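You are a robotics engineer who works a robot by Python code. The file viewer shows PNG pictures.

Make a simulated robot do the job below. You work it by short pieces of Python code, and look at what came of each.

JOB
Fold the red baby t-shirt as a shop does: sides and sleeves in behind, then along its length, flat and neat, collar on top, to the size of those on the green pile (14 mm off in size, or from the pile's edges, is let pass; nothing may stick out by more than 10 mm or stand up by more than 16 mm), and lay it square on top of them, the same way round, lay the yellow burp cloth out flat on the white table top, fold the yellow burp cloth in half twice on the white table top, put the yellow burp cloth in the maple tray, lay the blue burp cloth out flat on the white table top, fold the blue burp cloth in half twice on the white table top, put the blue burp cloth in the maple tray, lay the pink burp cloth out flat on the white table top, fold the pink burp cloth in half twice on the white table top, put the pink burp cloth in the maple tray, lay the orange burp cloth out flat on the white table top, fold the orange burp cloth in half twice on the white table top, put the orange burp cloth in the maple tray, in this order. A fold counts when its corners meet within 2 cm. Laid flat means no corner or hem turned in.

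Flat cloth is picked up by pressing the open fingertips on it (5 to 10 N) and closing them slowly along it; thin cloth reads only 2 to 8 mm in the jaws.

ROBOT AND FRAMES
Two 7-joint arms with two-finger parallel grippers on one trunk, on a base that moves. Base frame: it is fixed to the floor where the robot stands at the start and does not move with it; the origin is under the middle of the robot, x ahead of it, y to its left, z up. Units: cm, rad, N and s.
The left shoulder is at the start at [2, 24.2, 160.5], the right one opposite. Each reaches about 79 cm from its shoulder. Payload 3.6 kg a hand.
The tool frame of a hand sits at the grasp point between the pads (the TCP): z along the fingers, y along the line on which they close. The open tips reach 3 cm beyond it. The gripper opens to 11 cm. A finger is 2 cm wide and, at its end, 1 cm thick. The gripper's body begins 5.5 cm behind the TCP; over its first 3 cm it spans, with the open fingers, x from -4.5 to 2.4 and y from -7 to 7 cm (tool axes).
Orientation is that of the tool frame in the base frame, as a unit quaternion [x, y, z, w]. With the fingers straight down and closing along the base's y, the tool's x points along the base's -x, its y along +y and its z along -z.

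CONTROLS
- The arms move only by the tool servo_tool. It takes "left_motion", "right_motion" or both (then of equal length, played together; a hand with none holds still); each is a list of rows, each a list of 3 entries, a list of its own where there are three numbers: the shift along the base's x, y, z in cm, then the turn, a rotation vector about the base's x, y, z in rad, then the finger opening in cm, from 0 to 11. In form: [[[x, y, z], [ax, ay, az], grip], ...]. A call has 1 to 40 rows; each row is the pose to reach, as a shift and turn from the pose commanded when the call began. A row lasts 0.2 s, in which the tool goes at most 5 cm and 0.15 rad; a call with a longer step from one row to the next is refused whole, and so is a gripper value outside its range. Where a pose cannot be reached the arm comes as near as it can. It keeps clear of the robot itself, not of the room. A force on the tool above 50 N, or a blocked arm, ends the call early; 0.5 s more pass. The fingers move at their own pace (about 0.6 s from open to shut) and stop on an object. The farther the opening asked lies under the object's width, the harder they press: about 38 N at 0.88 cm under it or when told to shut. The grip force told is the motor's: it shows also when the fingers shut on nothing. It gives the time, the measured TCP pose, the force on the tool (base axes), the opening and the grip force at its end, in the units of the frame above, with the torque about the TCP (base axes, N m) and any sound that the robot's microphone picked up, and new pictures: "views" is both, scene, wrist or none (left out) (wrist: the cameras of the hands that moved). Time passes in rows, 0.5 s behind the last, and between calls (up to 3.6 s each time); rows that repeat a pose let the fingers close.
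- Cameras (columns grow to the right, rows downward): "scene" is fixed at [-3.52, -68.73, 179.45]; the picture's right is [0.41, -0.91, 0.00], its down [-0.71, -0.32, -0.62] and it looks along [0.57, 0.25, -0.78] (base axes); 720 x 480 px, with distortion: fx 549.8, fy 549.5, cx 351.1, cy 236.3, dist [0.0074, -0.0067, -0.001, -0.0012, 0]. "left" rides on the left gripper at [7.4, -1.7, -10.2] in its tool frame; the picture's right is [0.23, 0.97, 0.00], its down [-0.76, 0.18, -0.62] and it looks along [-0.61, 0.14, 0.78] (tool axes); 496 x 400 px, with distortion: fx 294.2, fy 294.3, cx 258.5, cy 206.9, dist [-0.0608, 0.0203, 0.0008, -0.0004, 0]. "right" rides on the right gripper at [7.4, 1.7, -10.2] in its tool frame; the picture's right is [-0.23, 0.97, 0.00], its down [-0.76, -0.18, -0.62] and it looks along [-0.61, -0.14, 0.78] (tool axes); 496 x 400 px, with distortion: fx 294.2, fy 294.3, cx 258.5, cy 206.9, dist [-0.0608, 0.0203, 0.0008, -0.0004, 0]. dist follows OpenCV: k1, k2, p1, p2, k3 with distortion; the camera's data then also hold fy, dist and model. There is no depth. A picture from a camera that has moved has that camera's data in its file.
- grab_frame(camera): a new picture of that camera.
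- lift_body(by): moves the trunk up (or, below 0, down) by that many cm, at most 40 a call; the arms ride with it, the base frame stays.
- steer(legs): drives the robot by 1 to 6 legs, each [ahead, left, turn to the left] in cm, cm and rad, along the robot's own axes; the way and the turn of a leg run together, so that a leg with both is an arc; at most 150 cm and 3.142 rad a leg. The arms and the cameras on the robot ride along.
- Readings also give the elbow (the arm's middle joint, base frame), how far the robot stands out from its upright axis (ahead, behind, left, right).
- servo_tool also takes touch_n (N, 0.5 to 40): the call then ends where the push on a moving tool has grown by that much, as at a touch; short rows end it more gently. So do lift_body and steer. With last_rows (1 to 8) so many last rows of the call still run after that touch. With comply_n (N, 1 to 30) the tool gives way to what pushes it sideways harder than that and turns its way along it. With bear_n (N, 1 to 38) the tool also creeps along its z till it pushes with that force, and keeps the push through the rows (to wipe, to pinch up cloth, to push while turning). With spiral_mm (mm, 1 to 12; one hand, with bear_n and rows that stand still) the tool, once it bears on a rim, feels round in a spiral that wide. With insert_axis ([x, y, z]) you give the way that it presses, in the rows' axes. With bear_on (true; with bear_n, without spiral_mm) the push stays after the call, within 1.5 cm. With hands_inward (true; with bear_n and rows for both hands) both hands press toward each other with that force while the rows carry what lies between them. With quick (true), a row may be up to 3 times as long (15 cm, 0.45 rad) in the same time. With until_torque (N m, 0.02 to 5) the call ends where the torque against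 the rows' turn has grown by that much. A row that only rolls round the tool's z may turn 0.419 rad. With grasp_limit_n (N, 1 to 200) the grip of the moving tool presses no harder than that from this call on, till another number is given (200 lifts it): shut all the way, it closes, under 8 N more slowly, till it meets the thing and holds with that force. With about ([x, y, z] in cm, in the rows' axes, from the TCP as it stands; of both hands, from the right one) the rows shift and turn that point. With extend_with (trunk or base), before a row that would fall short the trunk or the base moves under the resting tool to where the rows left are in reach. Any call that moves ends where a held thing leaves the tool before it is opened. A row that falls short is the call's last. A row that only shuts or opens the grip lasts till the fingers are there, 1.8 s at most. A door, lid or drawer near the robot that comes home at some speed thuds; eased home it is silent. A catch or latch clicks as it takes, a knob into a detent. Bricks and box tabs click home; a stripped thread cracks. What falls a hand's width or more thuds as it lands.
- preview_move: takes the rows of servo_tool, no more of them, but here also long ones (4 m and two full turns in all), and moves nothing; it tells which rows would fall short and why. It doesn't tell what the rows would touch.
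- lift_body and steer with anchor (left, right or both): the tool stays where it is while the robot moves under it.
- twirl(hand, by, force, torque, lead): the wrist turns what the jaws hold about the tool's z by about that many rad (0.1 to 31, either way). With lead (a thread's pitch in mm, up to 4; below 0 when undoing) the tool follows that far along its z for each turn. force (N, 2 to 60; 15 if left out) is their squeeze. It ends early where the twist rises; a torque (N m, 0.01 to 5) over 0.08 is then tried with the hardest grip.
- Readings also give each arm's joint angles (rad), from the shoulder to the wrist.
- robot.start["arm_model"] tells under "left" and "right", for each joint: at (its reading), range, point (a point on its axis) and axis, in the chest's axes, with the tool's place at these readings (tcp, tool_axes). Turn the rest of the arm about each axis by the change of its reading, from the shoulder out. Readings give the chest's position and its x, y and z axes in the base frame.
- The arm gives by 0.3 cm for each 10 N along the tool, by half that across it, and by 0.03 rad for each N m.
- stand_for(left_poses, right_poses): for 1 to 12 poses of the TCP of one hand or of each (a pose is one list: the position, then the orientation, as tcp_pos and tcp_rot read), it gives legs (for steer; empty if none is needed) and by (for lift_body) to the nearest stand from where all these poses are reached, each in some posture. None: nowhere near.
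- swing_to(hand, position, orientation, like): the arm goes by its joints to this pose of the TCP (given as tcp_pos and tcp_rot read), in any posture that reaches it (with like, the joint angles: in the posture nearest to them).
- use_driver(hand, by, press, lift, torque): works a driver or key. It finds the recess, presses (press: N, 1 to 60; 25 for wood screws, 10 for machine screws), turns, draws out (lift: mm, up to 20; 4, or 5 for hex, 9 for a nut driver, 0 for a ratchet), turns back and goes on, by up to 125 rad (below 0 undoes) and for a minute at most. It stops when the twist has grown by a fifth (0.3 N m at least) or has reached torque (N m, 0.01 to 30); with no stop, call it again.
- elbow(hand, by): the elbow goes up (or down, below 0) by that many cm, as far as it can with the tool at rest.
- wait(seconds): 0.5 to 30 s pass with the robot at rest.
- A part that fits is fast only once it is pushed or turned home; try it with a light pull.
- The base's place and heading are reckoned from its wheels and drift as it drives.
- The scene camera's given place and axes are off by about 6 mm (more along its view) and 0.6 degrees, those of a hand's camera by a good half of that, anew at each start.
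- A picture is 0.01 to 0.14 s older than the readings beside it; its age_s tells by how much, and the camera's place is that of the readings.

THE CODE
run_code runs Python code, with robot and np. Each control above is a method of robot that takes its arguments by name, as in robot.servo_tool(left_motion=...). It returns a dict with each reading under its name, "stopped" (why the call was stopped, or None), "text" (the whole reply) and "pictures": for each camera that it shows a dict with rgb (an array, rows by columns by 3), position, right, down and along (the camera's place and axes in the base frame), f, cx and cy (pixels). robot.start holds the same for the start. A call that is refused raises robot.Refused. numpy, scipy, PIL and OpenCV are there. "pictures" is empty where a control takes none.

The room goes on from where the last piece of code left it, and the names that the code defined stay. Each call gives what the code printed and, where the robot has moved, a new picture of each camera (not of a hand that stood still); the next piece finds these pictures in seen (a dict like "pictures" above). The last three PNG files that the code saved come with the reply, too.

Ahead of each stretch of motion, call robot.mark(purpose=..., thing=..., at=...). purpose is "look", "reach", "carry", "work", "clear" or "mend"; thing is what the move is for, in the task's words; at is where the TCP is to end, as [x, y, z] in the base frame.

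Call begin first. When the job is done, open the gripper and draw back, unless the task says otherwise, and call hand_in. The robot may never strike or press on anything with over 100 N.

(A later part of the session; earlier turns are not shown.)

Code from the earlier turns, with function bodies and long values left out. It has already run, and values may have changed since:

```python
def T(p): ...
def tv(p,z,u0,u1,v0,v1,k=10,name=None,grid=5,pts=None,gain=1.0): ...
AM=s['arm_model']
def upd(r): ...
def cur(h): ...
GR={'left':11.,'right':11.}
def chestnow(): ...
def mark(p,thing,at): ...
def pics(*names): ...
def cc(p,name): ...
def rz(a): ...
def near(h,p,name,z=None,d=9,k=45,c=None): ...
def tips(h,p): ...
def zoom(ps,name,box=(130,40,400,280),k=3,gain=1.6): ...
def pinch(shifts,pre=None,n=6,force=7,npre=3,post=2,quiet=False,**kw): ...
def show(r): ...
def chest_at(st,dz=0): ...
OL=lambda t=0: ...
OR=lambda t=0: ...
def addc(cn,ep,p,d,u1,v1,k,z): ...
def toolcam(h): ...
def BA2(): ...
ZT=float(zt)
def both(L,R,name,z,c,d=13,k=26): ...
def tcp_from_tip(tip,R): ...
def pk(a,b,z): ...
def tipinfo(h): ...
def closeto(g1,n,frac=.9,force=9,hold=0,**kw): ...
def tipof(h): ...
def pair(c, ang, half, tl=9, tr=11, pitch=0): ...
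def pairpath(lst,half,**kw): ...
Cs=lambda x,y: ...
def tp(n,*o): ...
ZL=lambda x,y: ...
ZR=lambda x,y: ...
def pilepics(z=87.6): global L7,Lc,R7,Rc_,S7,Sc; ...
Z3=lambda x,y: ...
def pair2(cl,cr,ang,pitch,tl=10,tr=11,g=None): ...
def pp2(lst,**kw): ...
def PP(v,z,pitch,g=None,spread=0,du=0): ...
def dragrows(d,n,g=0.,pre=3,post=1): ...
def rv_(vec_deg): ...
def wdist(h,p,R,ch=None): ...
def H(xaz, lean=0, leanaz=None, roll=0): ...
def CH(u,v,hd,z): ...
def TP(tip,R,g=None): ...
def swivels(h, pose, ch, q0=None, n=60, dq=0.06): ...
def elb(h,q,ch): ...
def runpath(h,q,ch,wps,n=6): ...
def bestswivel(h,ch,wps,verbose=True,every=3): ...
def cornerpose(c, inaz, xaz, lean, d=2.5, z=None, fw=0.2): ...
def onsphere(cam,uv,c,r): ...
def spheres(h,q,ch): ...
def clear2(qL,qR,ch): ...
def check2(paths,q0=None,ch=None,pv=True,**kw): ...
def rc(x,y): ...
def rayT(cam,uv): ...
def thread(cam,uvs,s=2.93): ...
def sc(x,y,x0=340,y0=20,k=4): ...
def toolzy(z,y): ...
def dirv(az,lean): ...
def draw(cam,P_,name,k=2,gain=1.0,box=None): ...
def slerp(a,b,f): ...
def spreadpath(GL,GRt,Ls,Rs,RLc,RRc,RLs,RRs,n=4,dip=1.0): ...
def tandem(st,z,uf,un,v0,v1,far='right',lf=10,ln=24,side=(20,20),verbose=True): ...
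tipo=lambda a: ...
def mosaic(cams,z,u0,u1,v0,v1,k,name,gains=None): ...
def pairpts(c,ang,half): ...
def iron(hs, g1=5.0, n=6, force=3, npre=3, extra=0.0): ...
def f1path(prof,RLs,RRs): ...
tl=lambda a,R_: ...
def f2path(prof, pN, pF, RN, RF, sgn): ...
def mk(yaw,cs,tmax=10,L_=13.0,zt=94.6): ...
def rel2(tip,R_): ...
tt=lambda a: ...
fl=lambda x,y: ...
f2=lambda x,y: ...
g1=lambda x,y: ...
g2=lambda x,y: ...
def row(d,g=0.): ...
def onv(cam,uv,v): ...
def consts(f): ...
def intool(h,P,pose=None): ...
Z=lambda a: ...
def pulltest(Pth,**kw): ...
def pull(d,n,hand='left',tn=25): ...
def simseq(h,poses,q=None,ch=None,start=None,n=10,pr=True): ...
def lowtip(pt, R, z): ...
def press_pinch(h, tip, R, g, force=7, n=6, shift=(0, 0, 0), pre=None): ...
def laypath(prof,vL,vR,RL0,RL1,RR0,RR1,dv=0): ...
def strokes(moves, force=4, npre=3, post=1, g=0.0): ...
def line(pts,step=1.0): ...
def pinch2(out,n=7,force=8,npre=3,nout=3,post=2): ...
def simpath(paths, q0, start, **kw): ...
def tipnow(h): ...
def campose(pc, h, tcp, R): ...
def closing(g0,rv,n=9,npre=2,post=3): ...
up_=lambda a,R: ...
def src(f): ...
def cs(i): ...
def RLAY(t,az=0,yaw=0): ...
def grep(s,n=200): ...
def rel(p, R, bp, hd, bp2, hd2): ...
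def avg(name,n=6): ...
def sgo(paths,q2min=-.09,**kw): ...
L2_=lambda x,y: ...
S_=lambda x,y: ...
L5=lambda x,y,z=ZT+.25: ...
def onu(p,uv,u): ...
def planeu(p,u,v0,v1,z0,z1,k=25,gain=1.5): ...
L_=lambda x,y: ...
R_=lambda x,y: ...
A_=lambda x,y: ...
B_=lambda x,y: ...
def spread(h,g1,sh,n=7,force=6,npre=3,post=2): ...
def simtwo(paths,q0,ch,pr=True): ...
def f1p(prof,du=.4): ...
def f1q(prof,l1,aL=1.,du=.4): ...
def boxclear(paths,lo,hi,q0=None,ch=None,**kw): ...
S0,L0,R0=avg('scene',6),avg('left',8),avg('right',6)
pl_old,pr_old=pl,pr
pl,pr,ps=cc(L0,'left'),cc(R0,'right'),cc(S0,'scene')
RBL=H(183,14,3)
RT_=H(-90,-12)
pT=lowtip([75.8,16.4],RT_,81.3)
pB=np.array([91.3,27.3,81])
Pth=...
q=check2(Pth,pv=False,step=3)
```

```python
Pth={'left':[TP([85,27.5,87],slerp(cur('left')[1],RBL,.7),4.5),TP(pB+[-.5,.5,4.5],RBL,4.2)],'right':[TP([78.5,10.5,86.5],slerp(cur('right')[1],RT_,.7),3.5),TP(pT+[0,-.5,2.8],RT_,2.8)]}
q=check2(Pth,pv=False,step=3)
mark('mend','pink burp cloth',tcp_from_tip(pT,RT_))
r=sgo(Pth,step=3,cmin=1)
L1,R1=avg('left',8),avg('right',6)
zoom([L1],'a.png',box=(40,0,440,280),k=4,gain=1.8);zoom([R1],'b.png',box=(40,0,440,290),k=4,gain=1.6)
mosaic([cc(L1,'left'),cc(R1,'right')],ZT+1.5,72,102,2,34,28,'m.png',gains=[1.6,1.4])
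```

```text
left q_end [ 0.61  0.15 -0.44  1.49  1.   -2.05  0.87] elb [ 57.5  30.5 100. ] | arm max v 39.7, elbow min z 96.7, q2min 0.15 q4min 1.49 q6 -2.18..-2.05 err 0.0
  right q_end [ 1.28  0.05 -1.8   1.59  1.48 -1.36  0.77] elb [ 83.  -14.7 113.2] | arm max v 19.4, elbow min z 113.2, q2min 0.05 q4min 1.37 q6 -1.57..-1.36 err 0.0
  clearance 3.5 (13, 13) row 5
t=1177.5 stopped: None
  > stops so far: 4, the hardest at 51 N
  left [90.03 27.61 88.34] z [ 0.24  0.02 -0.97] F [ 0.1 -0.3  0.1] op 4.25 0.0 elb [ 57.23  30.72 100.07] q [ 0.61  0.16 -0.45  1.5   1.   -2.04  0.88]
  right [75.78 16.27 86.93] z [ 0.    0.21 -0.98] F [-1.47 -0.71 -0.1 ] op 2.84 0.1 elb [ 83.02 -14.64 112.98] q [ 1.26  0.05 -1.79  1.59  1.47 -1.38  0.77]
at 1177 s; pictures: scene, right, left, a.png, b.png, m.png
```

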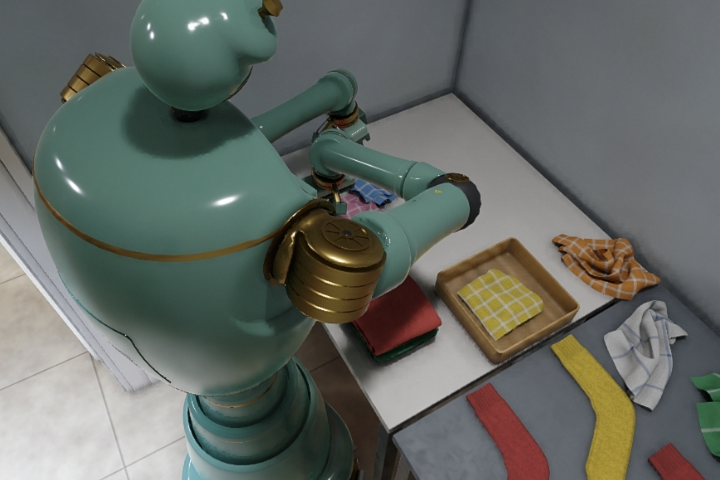

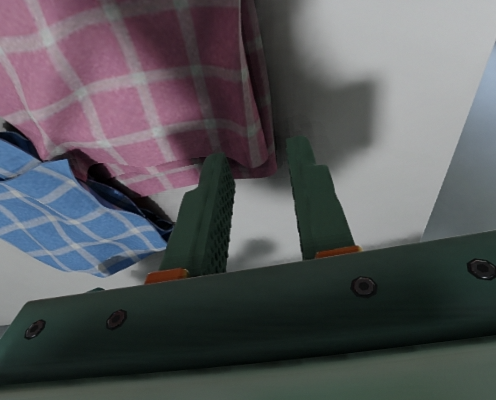

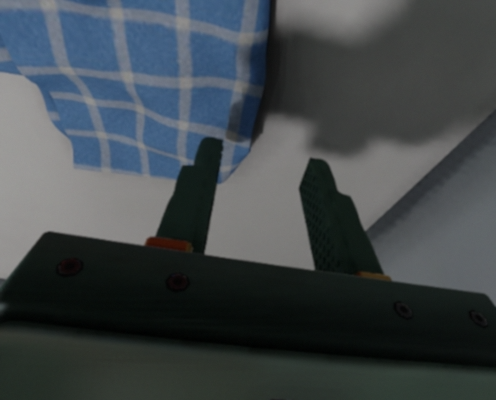

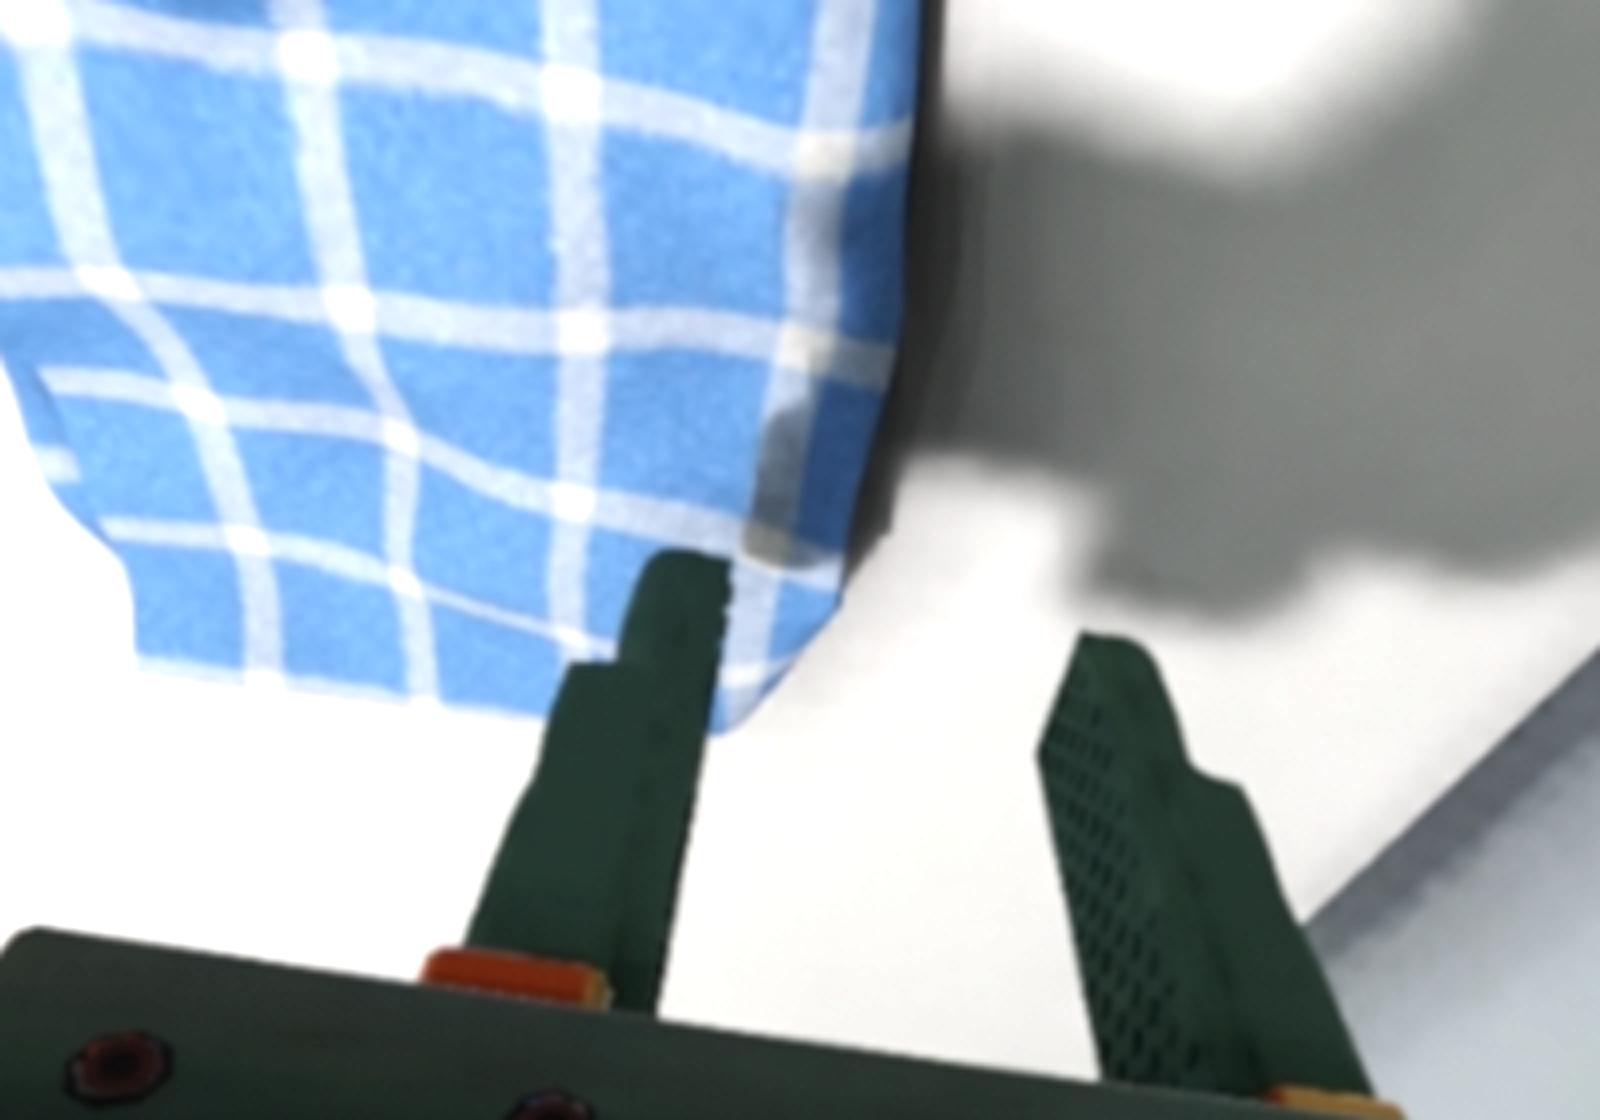

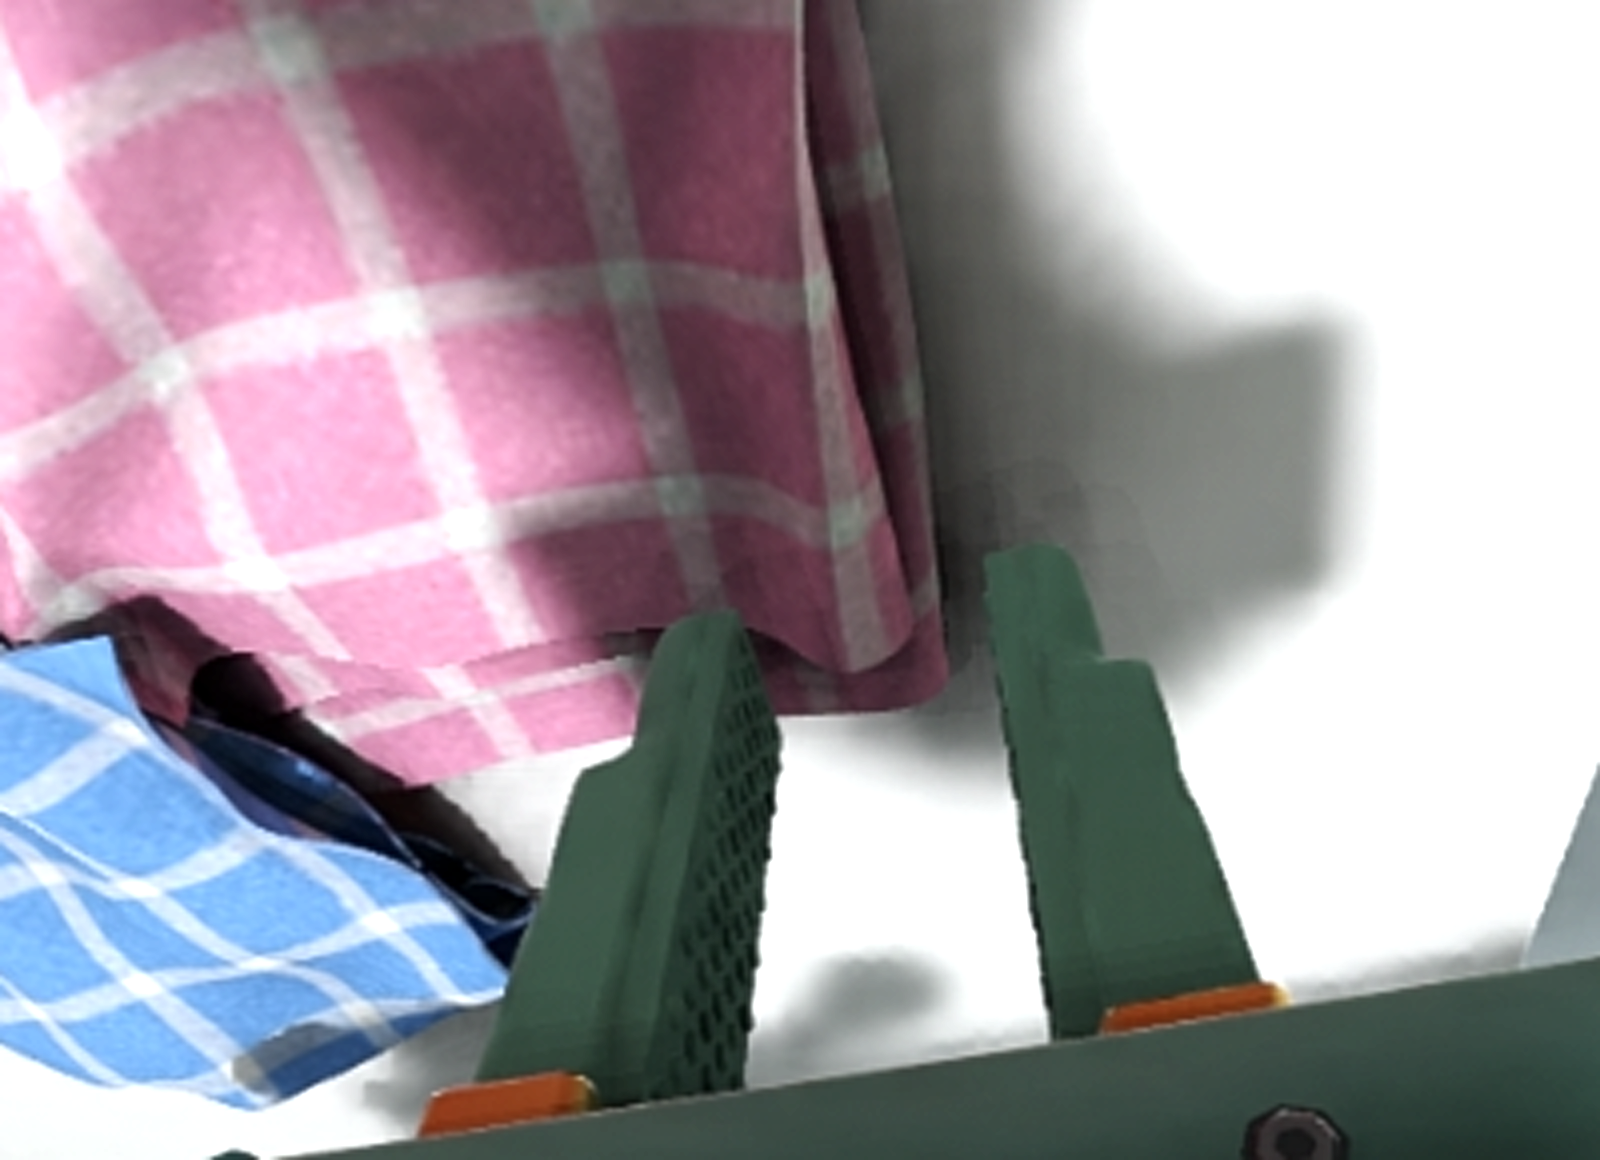

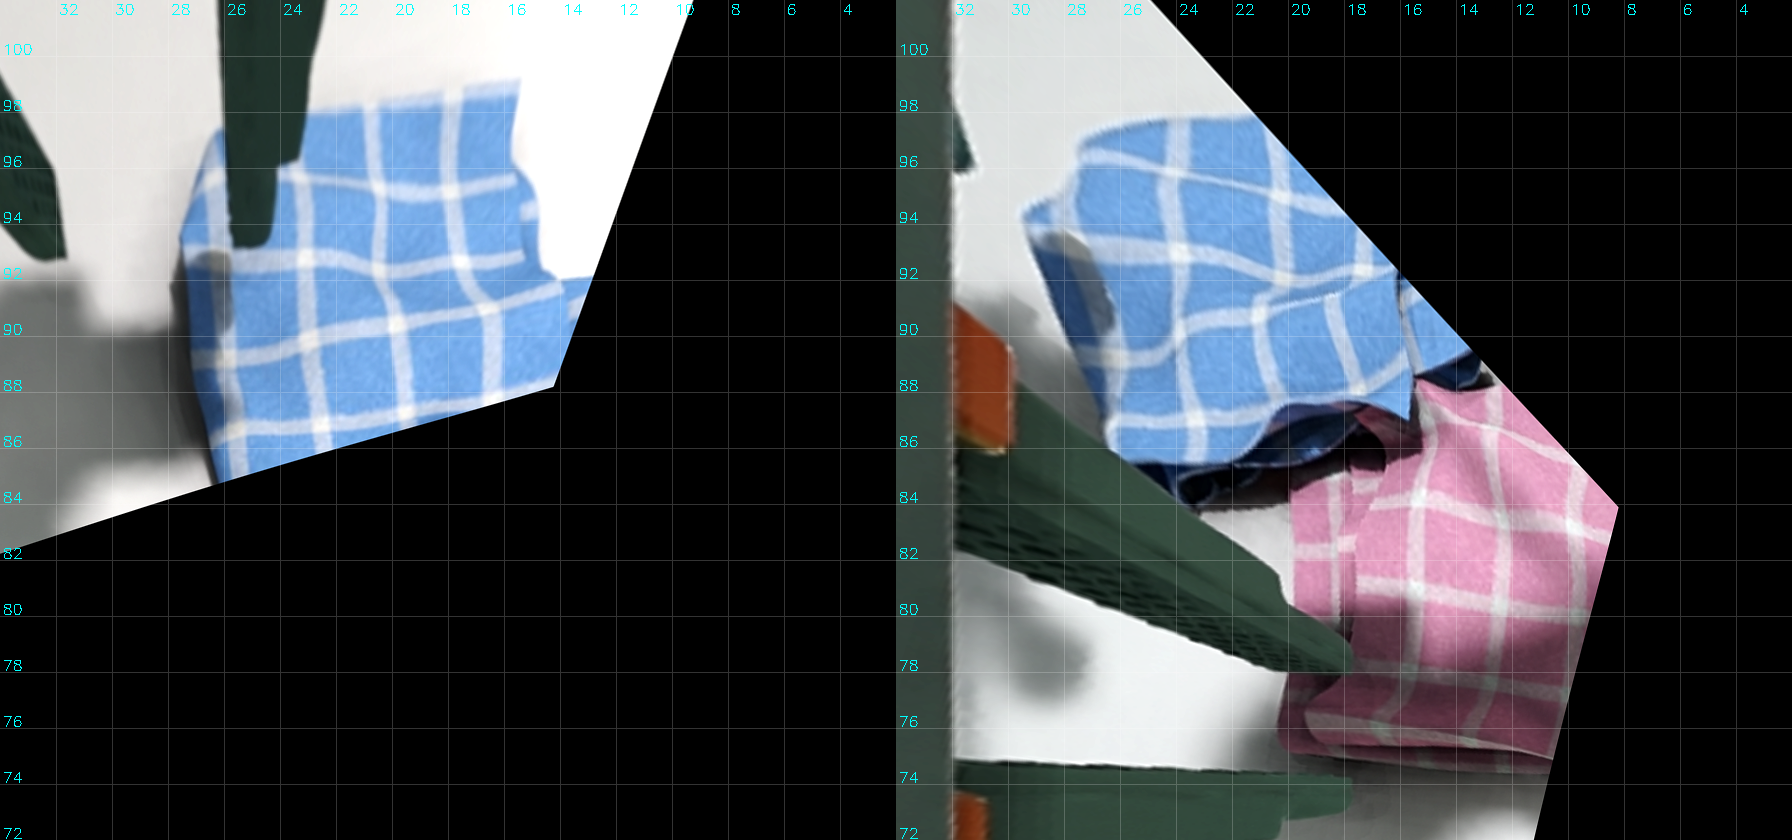

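```python
RBL=rv_([-4,0,0])*H(184,8,4);pB=np.array([91.1,26.45,ZT+.85]);pT=np.array([76.0,17.1,81.55])
Pth={'left':[TP(pB+[-.1,0,2.2],RBL,3.9),TP(pB,RBL,3.9)],'right':[TP(pT+[0,-.1,1.3],RT_,2.8),TP(pT,RT_,2.8)]}
check2(Pth,pv=False,step=1.5)
r=sgo(Pth,step=1.5,cmin=.5,quiet=True)
Ra=pics('right')[0]
r=pinch({'left':[.1,-1.3,0]},n=7,force=9)
L1,R1=avg('left',4),avg('right',4);zoom([L1,R1],'a.png',box=(60,0,440,280),k=2.5,gain=1.7)
```

```text
left q_end [ 0.66  0.11 -0.46  1.25  1.   -1.93  0.8 ] elb [ 59.2  29.6 100.8] | arm max v 36.4, elbow min z 100.1, q2min 0.11 q4min 1.25 q6 -2.05..-1.93 err 0.0
  right q_end [ 1.21  0.04 -1.8   1.51  1.42 -1.33  0.71] elb [ 82.  -14.5 111.4] | arm max v 19.7, elbow min z 111.4, q2min 0.04 q4min 1.51 q6 -1.37..-1.33 err 0.0
  clearance 2.8 (24, 13) row 5
t=1181.8 stopped: None
  > stops so far: 4, the hardest at 51 N
  left [90.8  25.53 83.78] z [ 0.15 -0.06 -0.99] F [ 1.2   2.25 10.8 ] op 0.51 24.0 elb [ 59.03  29.11 100.38] q [ 0.65  0.1  -0.46  1.26  0.98 -1.93  0.82]
  right [75.92 16.32 84.75] z [ 0.    0.2  -0.98] F [ 0.3 -0.4 -0.4] op 2.84 0.0 elb [ 82.11 -14.68 111.56] q [ 1.22  0.04 -1.8   1.52  1.43 -1.33  0.72]
at 1182 s; pictures: scene, right, left, a.png
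```

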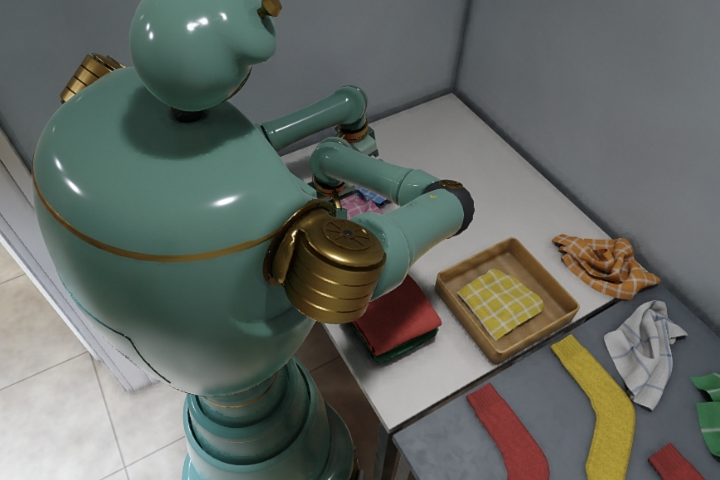

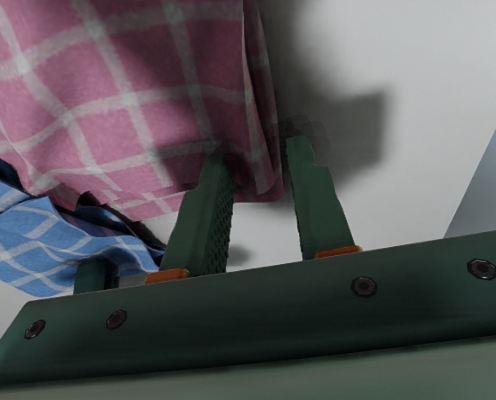

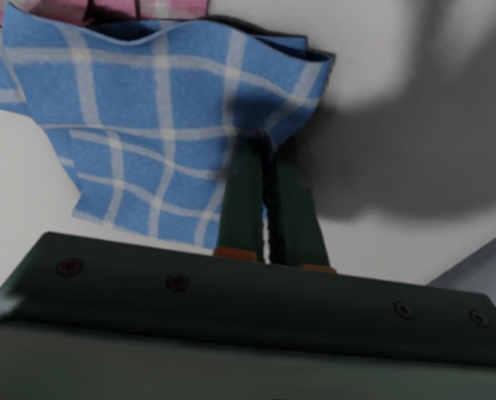

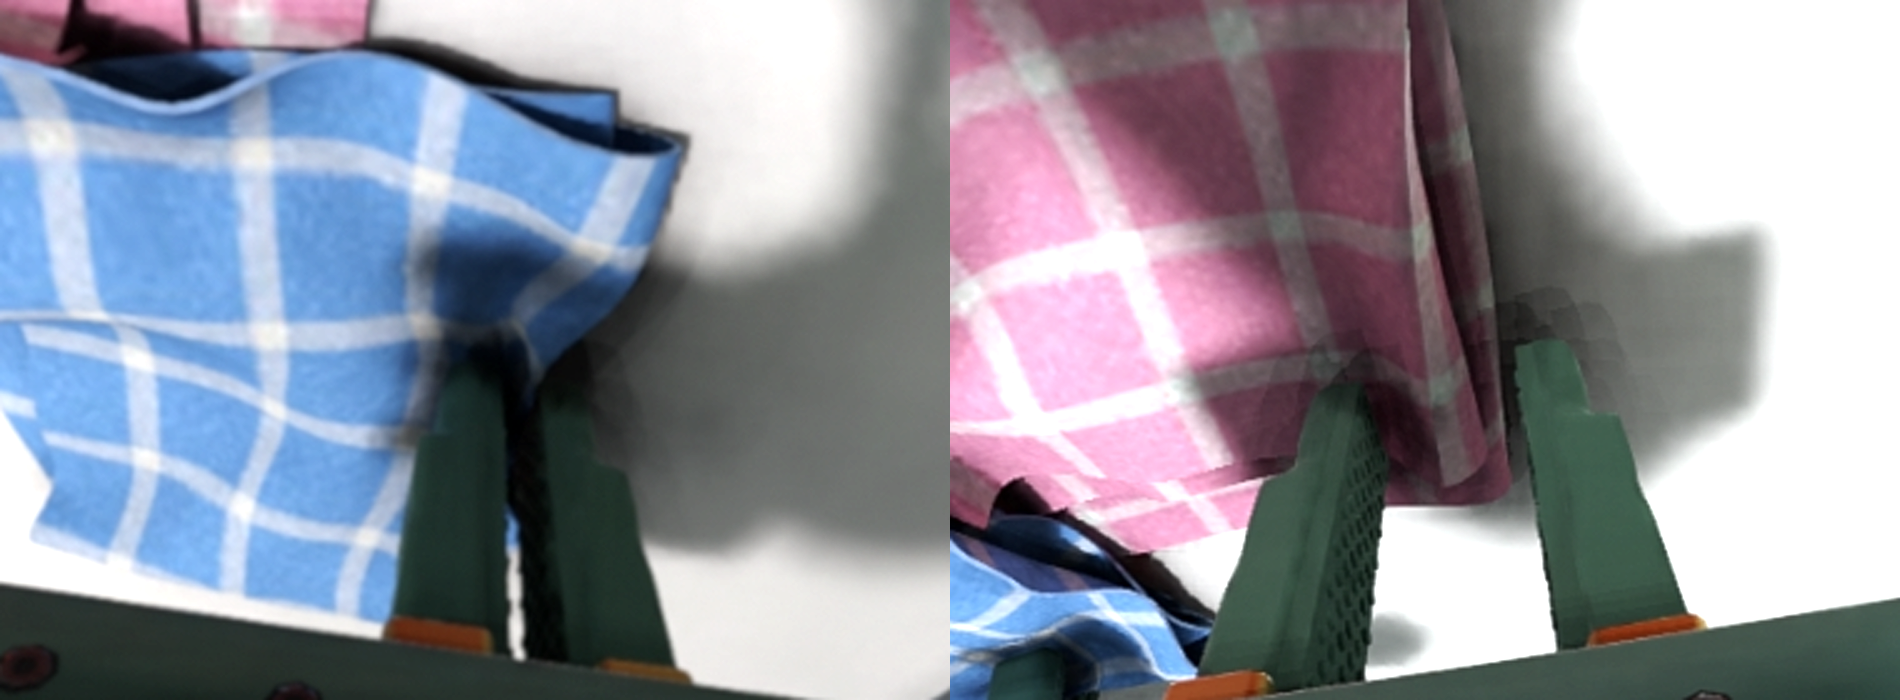

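```python
rows=[row([0,.1,-.25],2.8),row([0,.15,-.45],2.8),row([0,.15,-.45],2.2),row([0,.15,-.45],1.5),row([0,.15,-.45],.8),row([0,.15,-.45],0.),row([0,.15,-.45],0.),row([0,.15,-.45],0.),row([0,.15,-.45],0.)]
rl=[row([0,0,min(.3,.06*i)],0.) for i in range(len(rows))]
r=upd(robot.servo_tool(right_motion=rows,left_motion=rl,views='none'));GR['right']=0.;show(r);print(tipnow('right'))
R1=avg('right',4);zoom([R1],'a.png',box=(60,0,400,280),k=4,gain=1.8)
```

```text
t=1189.0 stopped: None
  > stops so far: 4, the hardest at 51 N
  left [90.74 25.42 83.81] z [ 0.14 -0.07 -0.99] F [ 0.55 -1.08  5.1 ] op 0.3 37.5 elb [ 59.06  28.85 100.56] q [ 0.66  0.09 -0.46  1.25  0.99 -1.93  0.82]
  right [76.03 16.56 84.38] z [-0.    0.21 -0.98] F [0.98 0.35 2.3 ] op 0.25 38.3 elb [ 81.94 -14.23 111.43] q [ 1.21  0.03 -1.8   1.5   1.42 -1.32  0.71]
[76.02 17.18 81.44]
at 1189 s; pictures: scene, right, a.png
```

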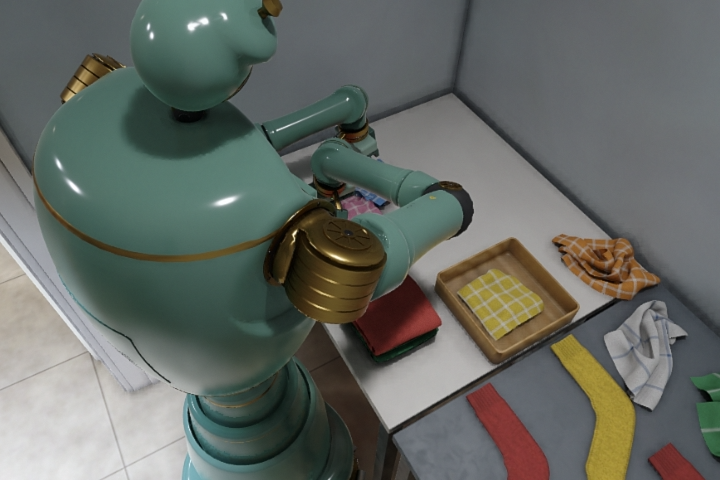

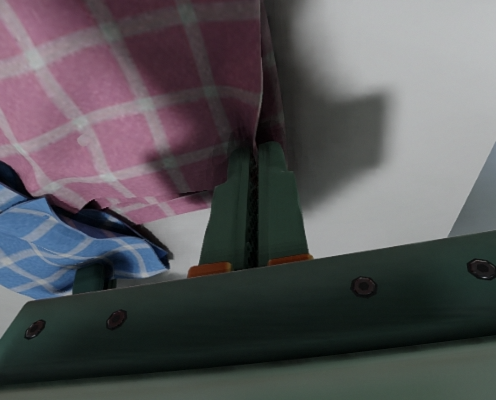

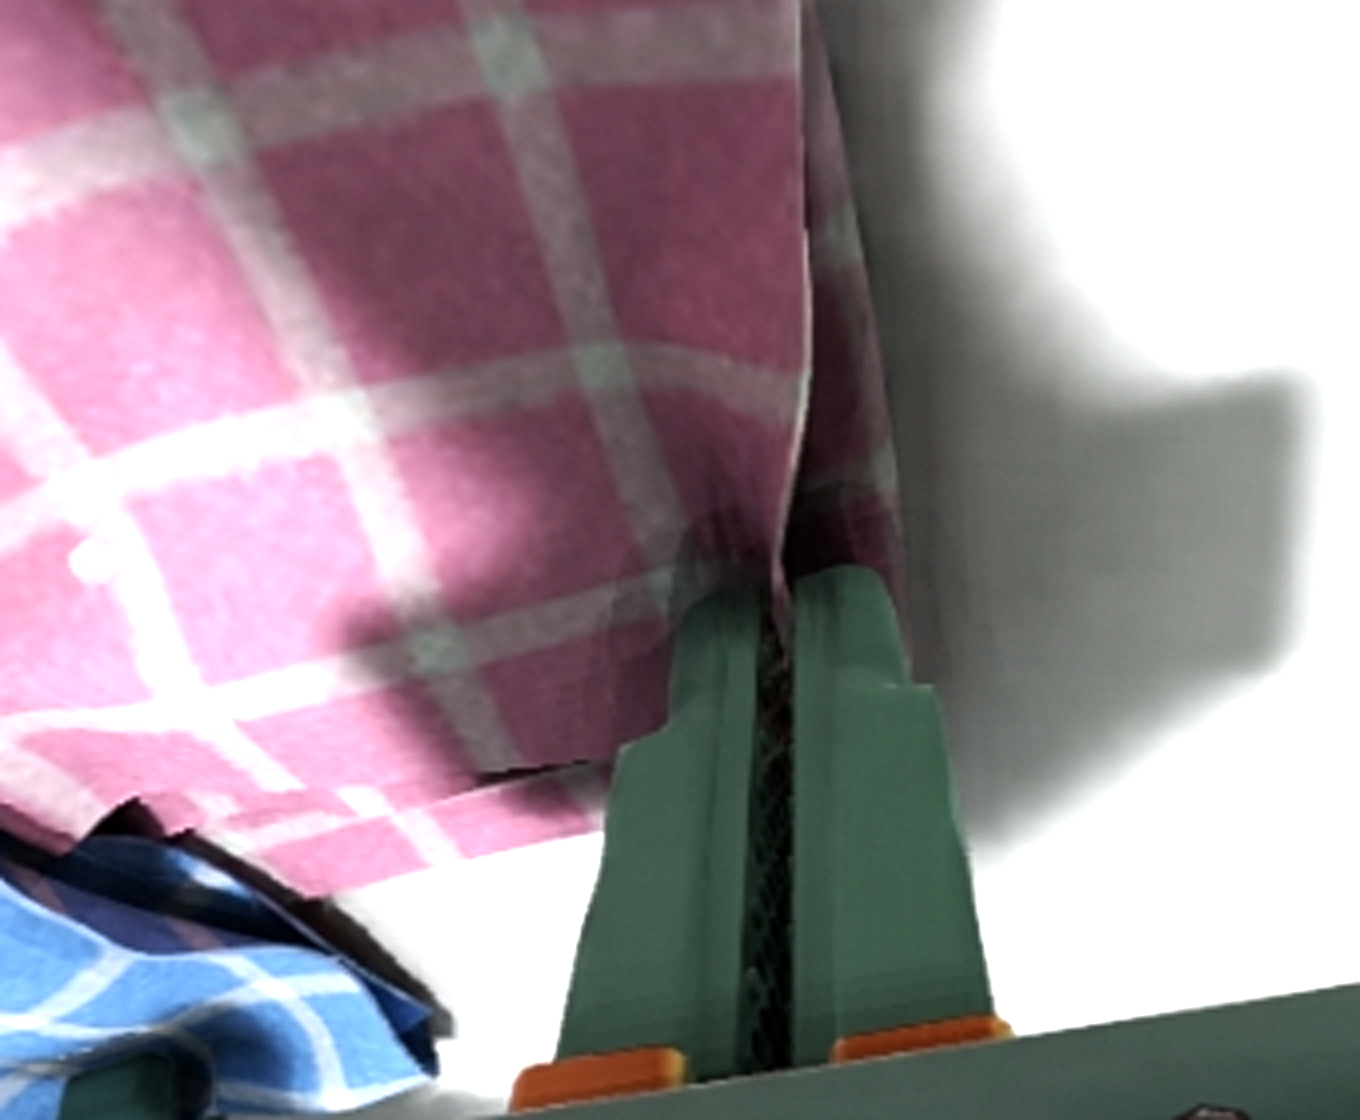

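```python
tl_,tr_=tipnow('left'),tipnow('right');Rl,Rr=cur('left')[1],cur('right')[1]
mark('mend','pink burp cloth',cur('right')[0]+[-.3,2.4,1])
Pth={'left':[TP(tl_+[0,.3,.9],Rl,0),TP(tl_+[.1,1.6,1.4],Rl,0),TP(tl_+[.2,2.9,1.4],Rl,0)],'right':[TP(tr_+[-.1,0,1.0],Rr,0),TP(tr_+[-.3,1.2,1.5],Rr,0),TP(tr_+[-.5,2.3,1.2],Rr,0)]}
r=sgo(Pth,step=.5,cmin=.5)
S1,L1,R1=avg('scene',5),avg('left',6),avg('right',5);zoom([L1,R1],'a.png',box=(0,0,400,280),k=2.4,gain=1.7)
mosaic([cc(S1,'scene'),cc(L1,'left'),cc(R1,'right')],ZT+1.2,72,102,2,34,20,'m.png',gains=[1.3,1.6,1.3])
```

```text
t=1191.5 stopped: None
  > stops so far: 4, the hardest at 51 N
  left [90.93 28.3  85.02] z [ 0.14 -0.06 -0.99] F [ 0.72  0.03 -0.1 ] op 0.3 38.1 elb [ 59.61  30.18 101.33] q [ 0.68  0.13 -0.42  1.25  1.04 -1.98  0.79]
  right [75.48 18.71 85.55] z [-0.    0.21 -0.98] F [ 1.44 -0.43  0.1 ] op 0.21 38.0 elb [ 81.39 -12.31 111.6 ] q [ 1.22 -0.03 -1.78  1.45  1.46 -1.35  0.7 ]
at 1191 s; pictures: scene, right, left, a.png, m.png
```

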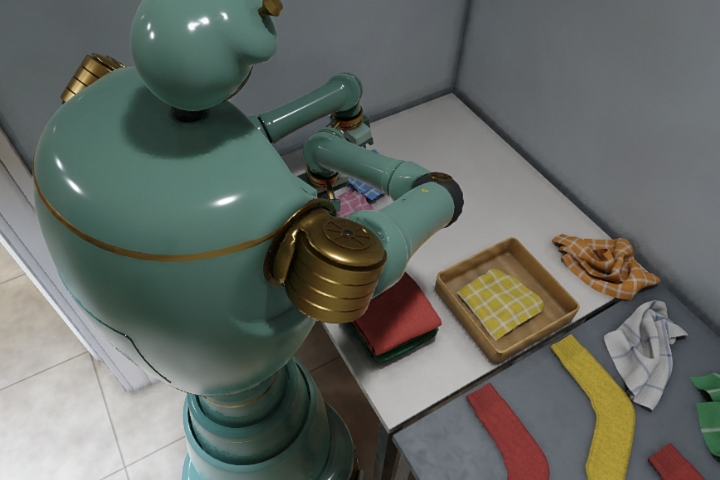

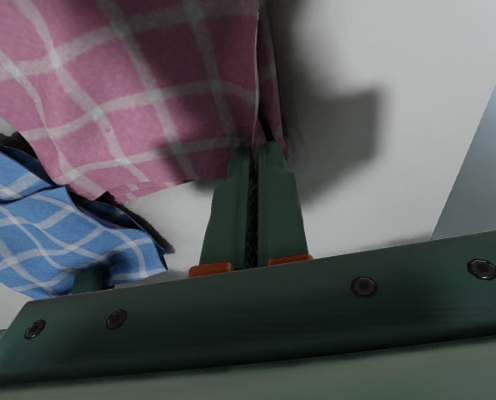

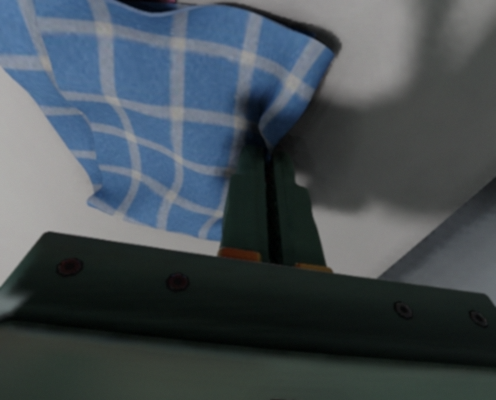

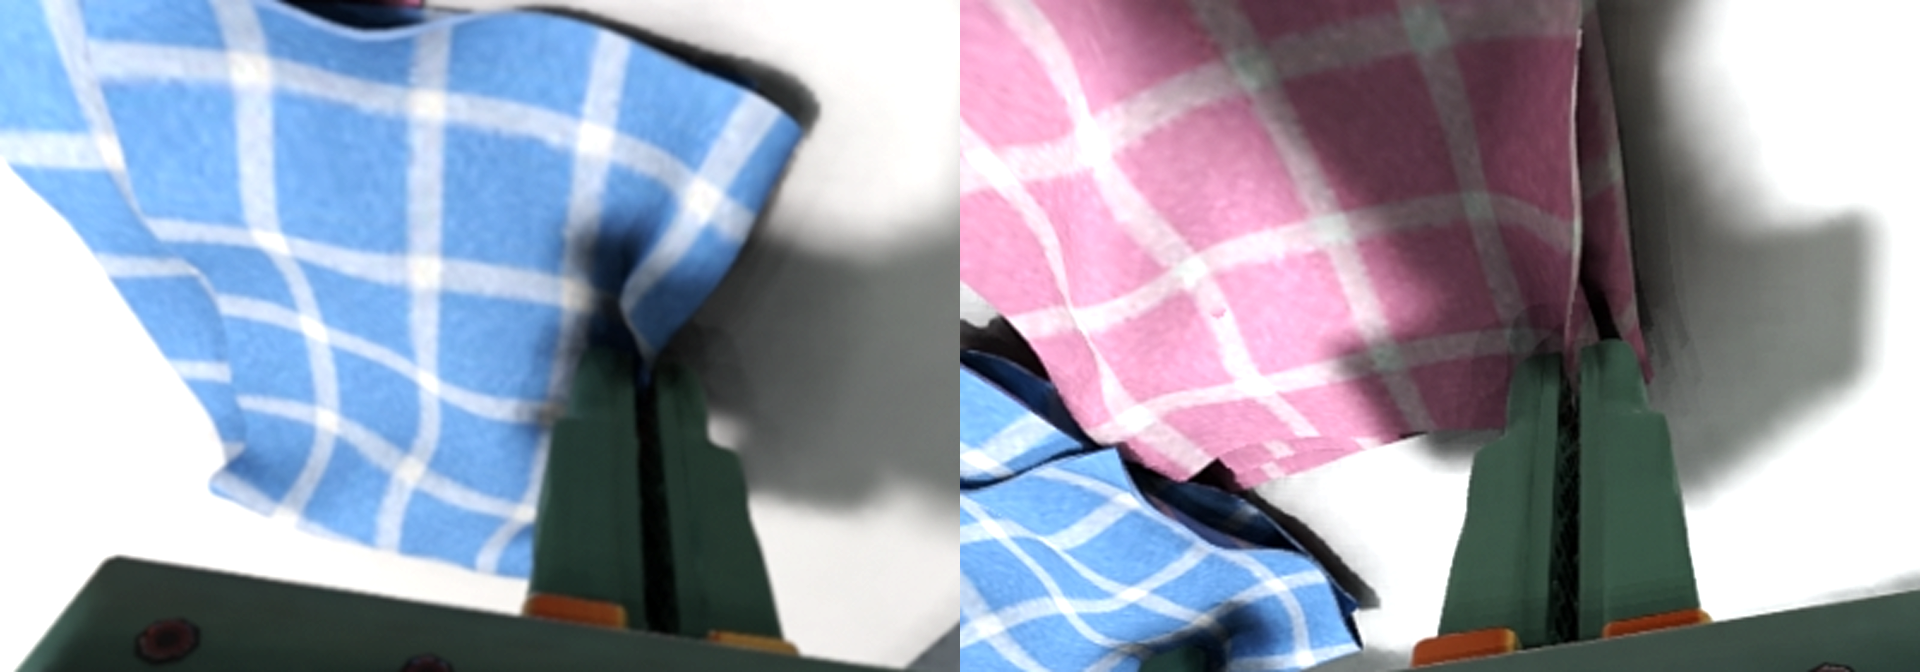

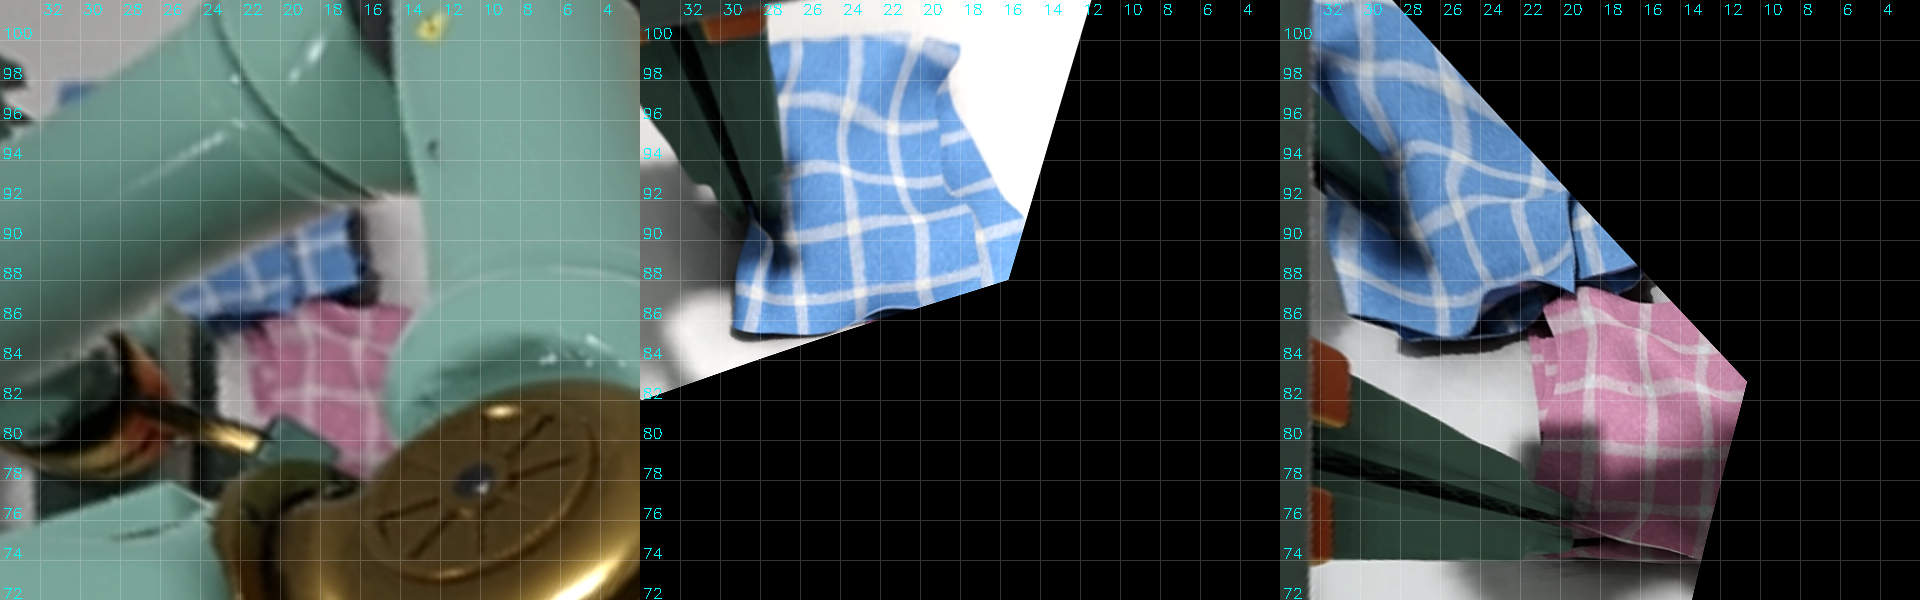

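```python
R1=avg('right',16);S1=avg('scene',16)
zoom([R1],'a.png',box=(30,140,220,250),k=9,gain=1.9)
tv(cc(S1,'scene'),ZT+1.0,76,94,12,30,50,'b.png',grid=1,gain=1.6);
```

```text
at 1191 s; pictures: a.png, b.png
```

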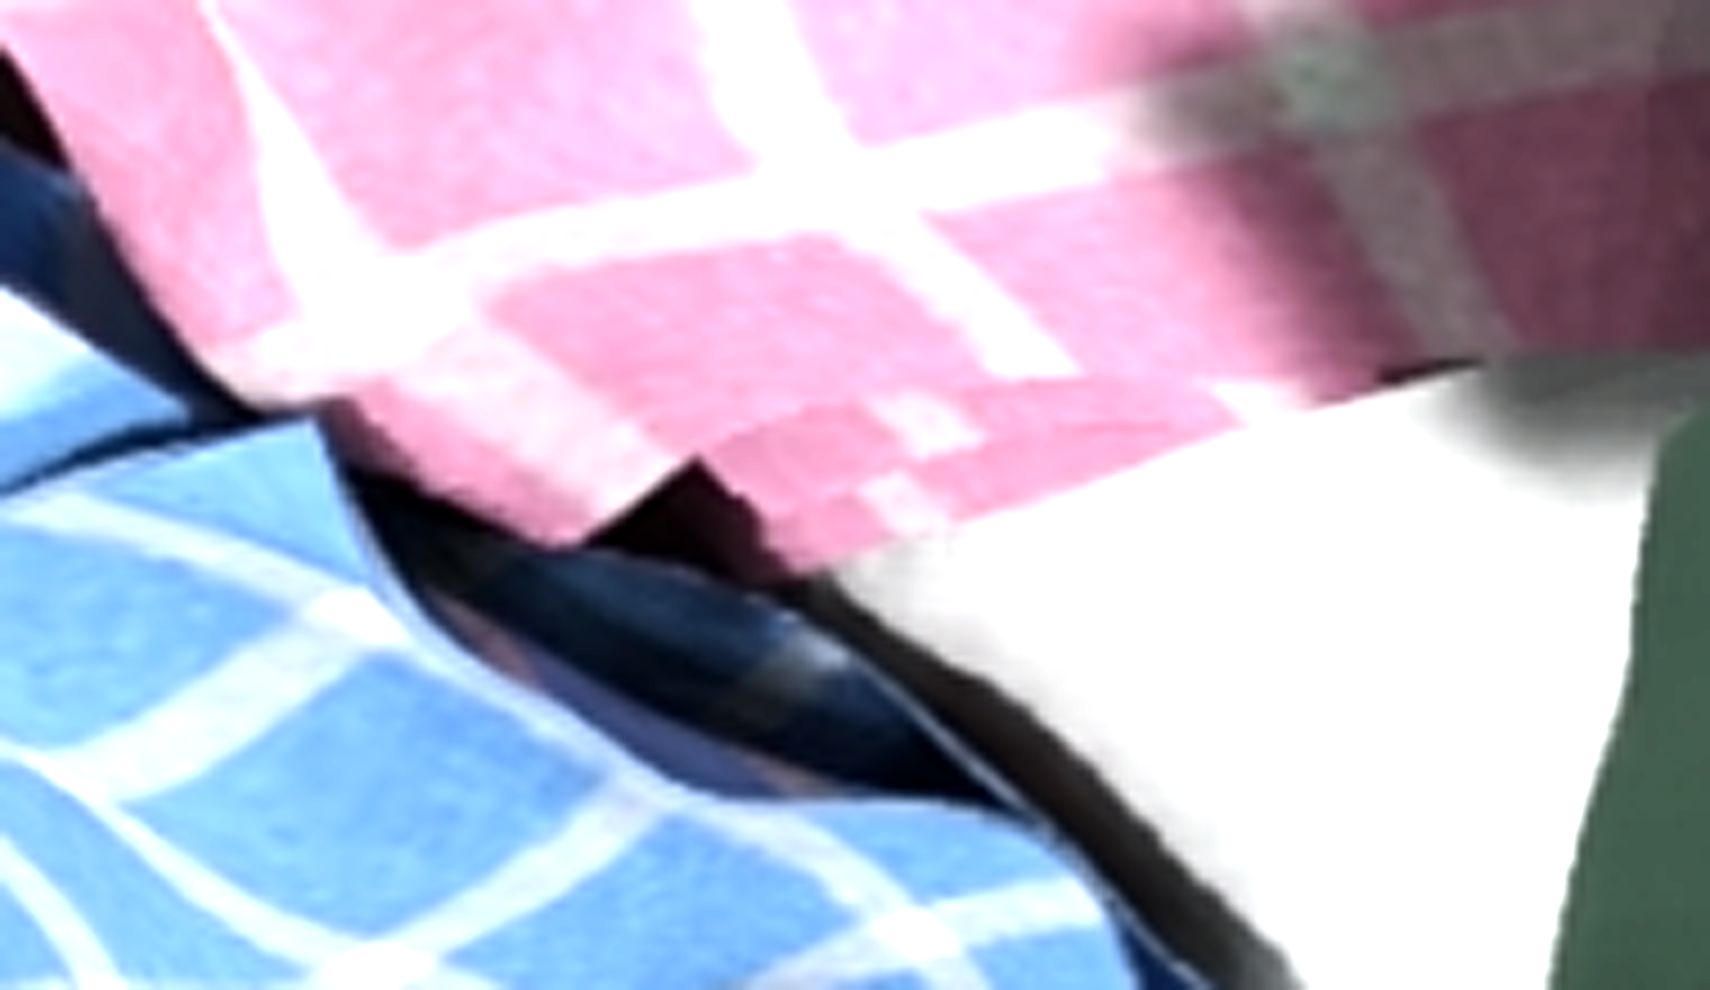

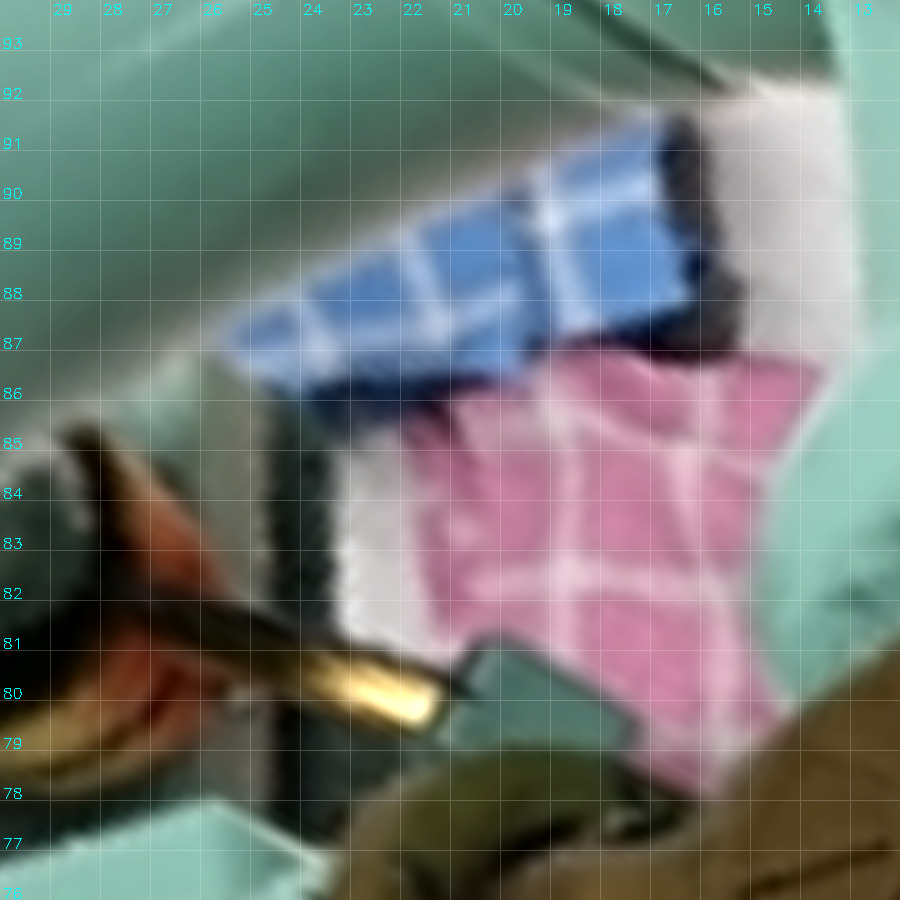

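```python
Lk=np.array([86.8,20.6])
def swingpose(ang,z,lean,r0=np.array([4.3,1.5]),tilt=0):
    p=Lk+rz(ang).apply(np.r_[r0,0])[:2]
    return TP([p[0],p[1],z],rv_([tilt,0,0])*tl(lean,H(184+ang,0)),0)
poses=[TP([91.2,26.5,87],tl(12,H(184,0)),0),swingpose(0,93,18),swingpose(-45,93,20),swingpose(-90,93,20),swingpose(-135,93,20),swingpose(-180,93,18)]
poses+=[TP([81.5,14,89],rv_([15,0,0])*tl(14,H(4,0)),0),TP([81.3,8.5,83],rv_([18,0,0])*tl(10,H(4,0)),0)]
simseq('left',poses);
```

```text
l [90.6 26.5 89.9] q [ 0.65  0.11 -0.42  1.48  1.06 -2.17  0.96] elb [ 59.  29. 100.] maxv 36.2 marg 0.51 q4min 1.28 err 0.0
   l [90.2 22.1 95.9] q [ 0.63  0.03 -0.42  1.7   1.1  -2.37  1.15] elb [ 59.  27. 100.] maxv 35.2 marg 0.43 q4min 1.51 err 0.0
   l [89.9 18.6 95.8] q [ 0.69  0.13 -0.65  1.73  1.16 -2.26  0.53] elb [ 60.  30. 101.] maxv 35.6 marg 0.44 q4min 1.70 err 0.0
   l [87.3 16.3 95.8] q [ 0.74  0.22 -0.82  1.84  1.26 -2.25 -0.06] elb [ 60.  32. 102.] maxv 38.1 marg 0.54 q4min 1.74 err 0.0
   l [83.8 16.5 95.8] q [ 0.76  0.34 -0.93  1.98  1.35 -2.24 -0.7 ] elb [ 58.  36. 103.] maxv 41.7 marg 0.53 q4min 1.85 err 0.0
   l [81.6 19.1 95.9] q [ 0.8   0.48 -0.98  2.06  1.44 -2.2  -1.46] elb [ 57.  39. 105.] maxv 45.3 marg 0.45 q4min 1.99 err 0.0
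   l [80.8 13.2 91.8] q [ 0.86  0.24 -1.25  1.88  1.48 -2.53 -1.11] elb [ 62.  33. 104.] maxv 44.7 marg 0.34 q4min 1.88 err 0.0
   l [80.8  7.6 85.8] q [ 0.81  0.04 -1.35  1.58  1.3  -2.4  -1.17] elb [ 62.  26. 102.] maxv 38.2 marg 0.34 q4min 1.58 err 0.0
at 1191 s; pictures: none, as the robot has not moved
```

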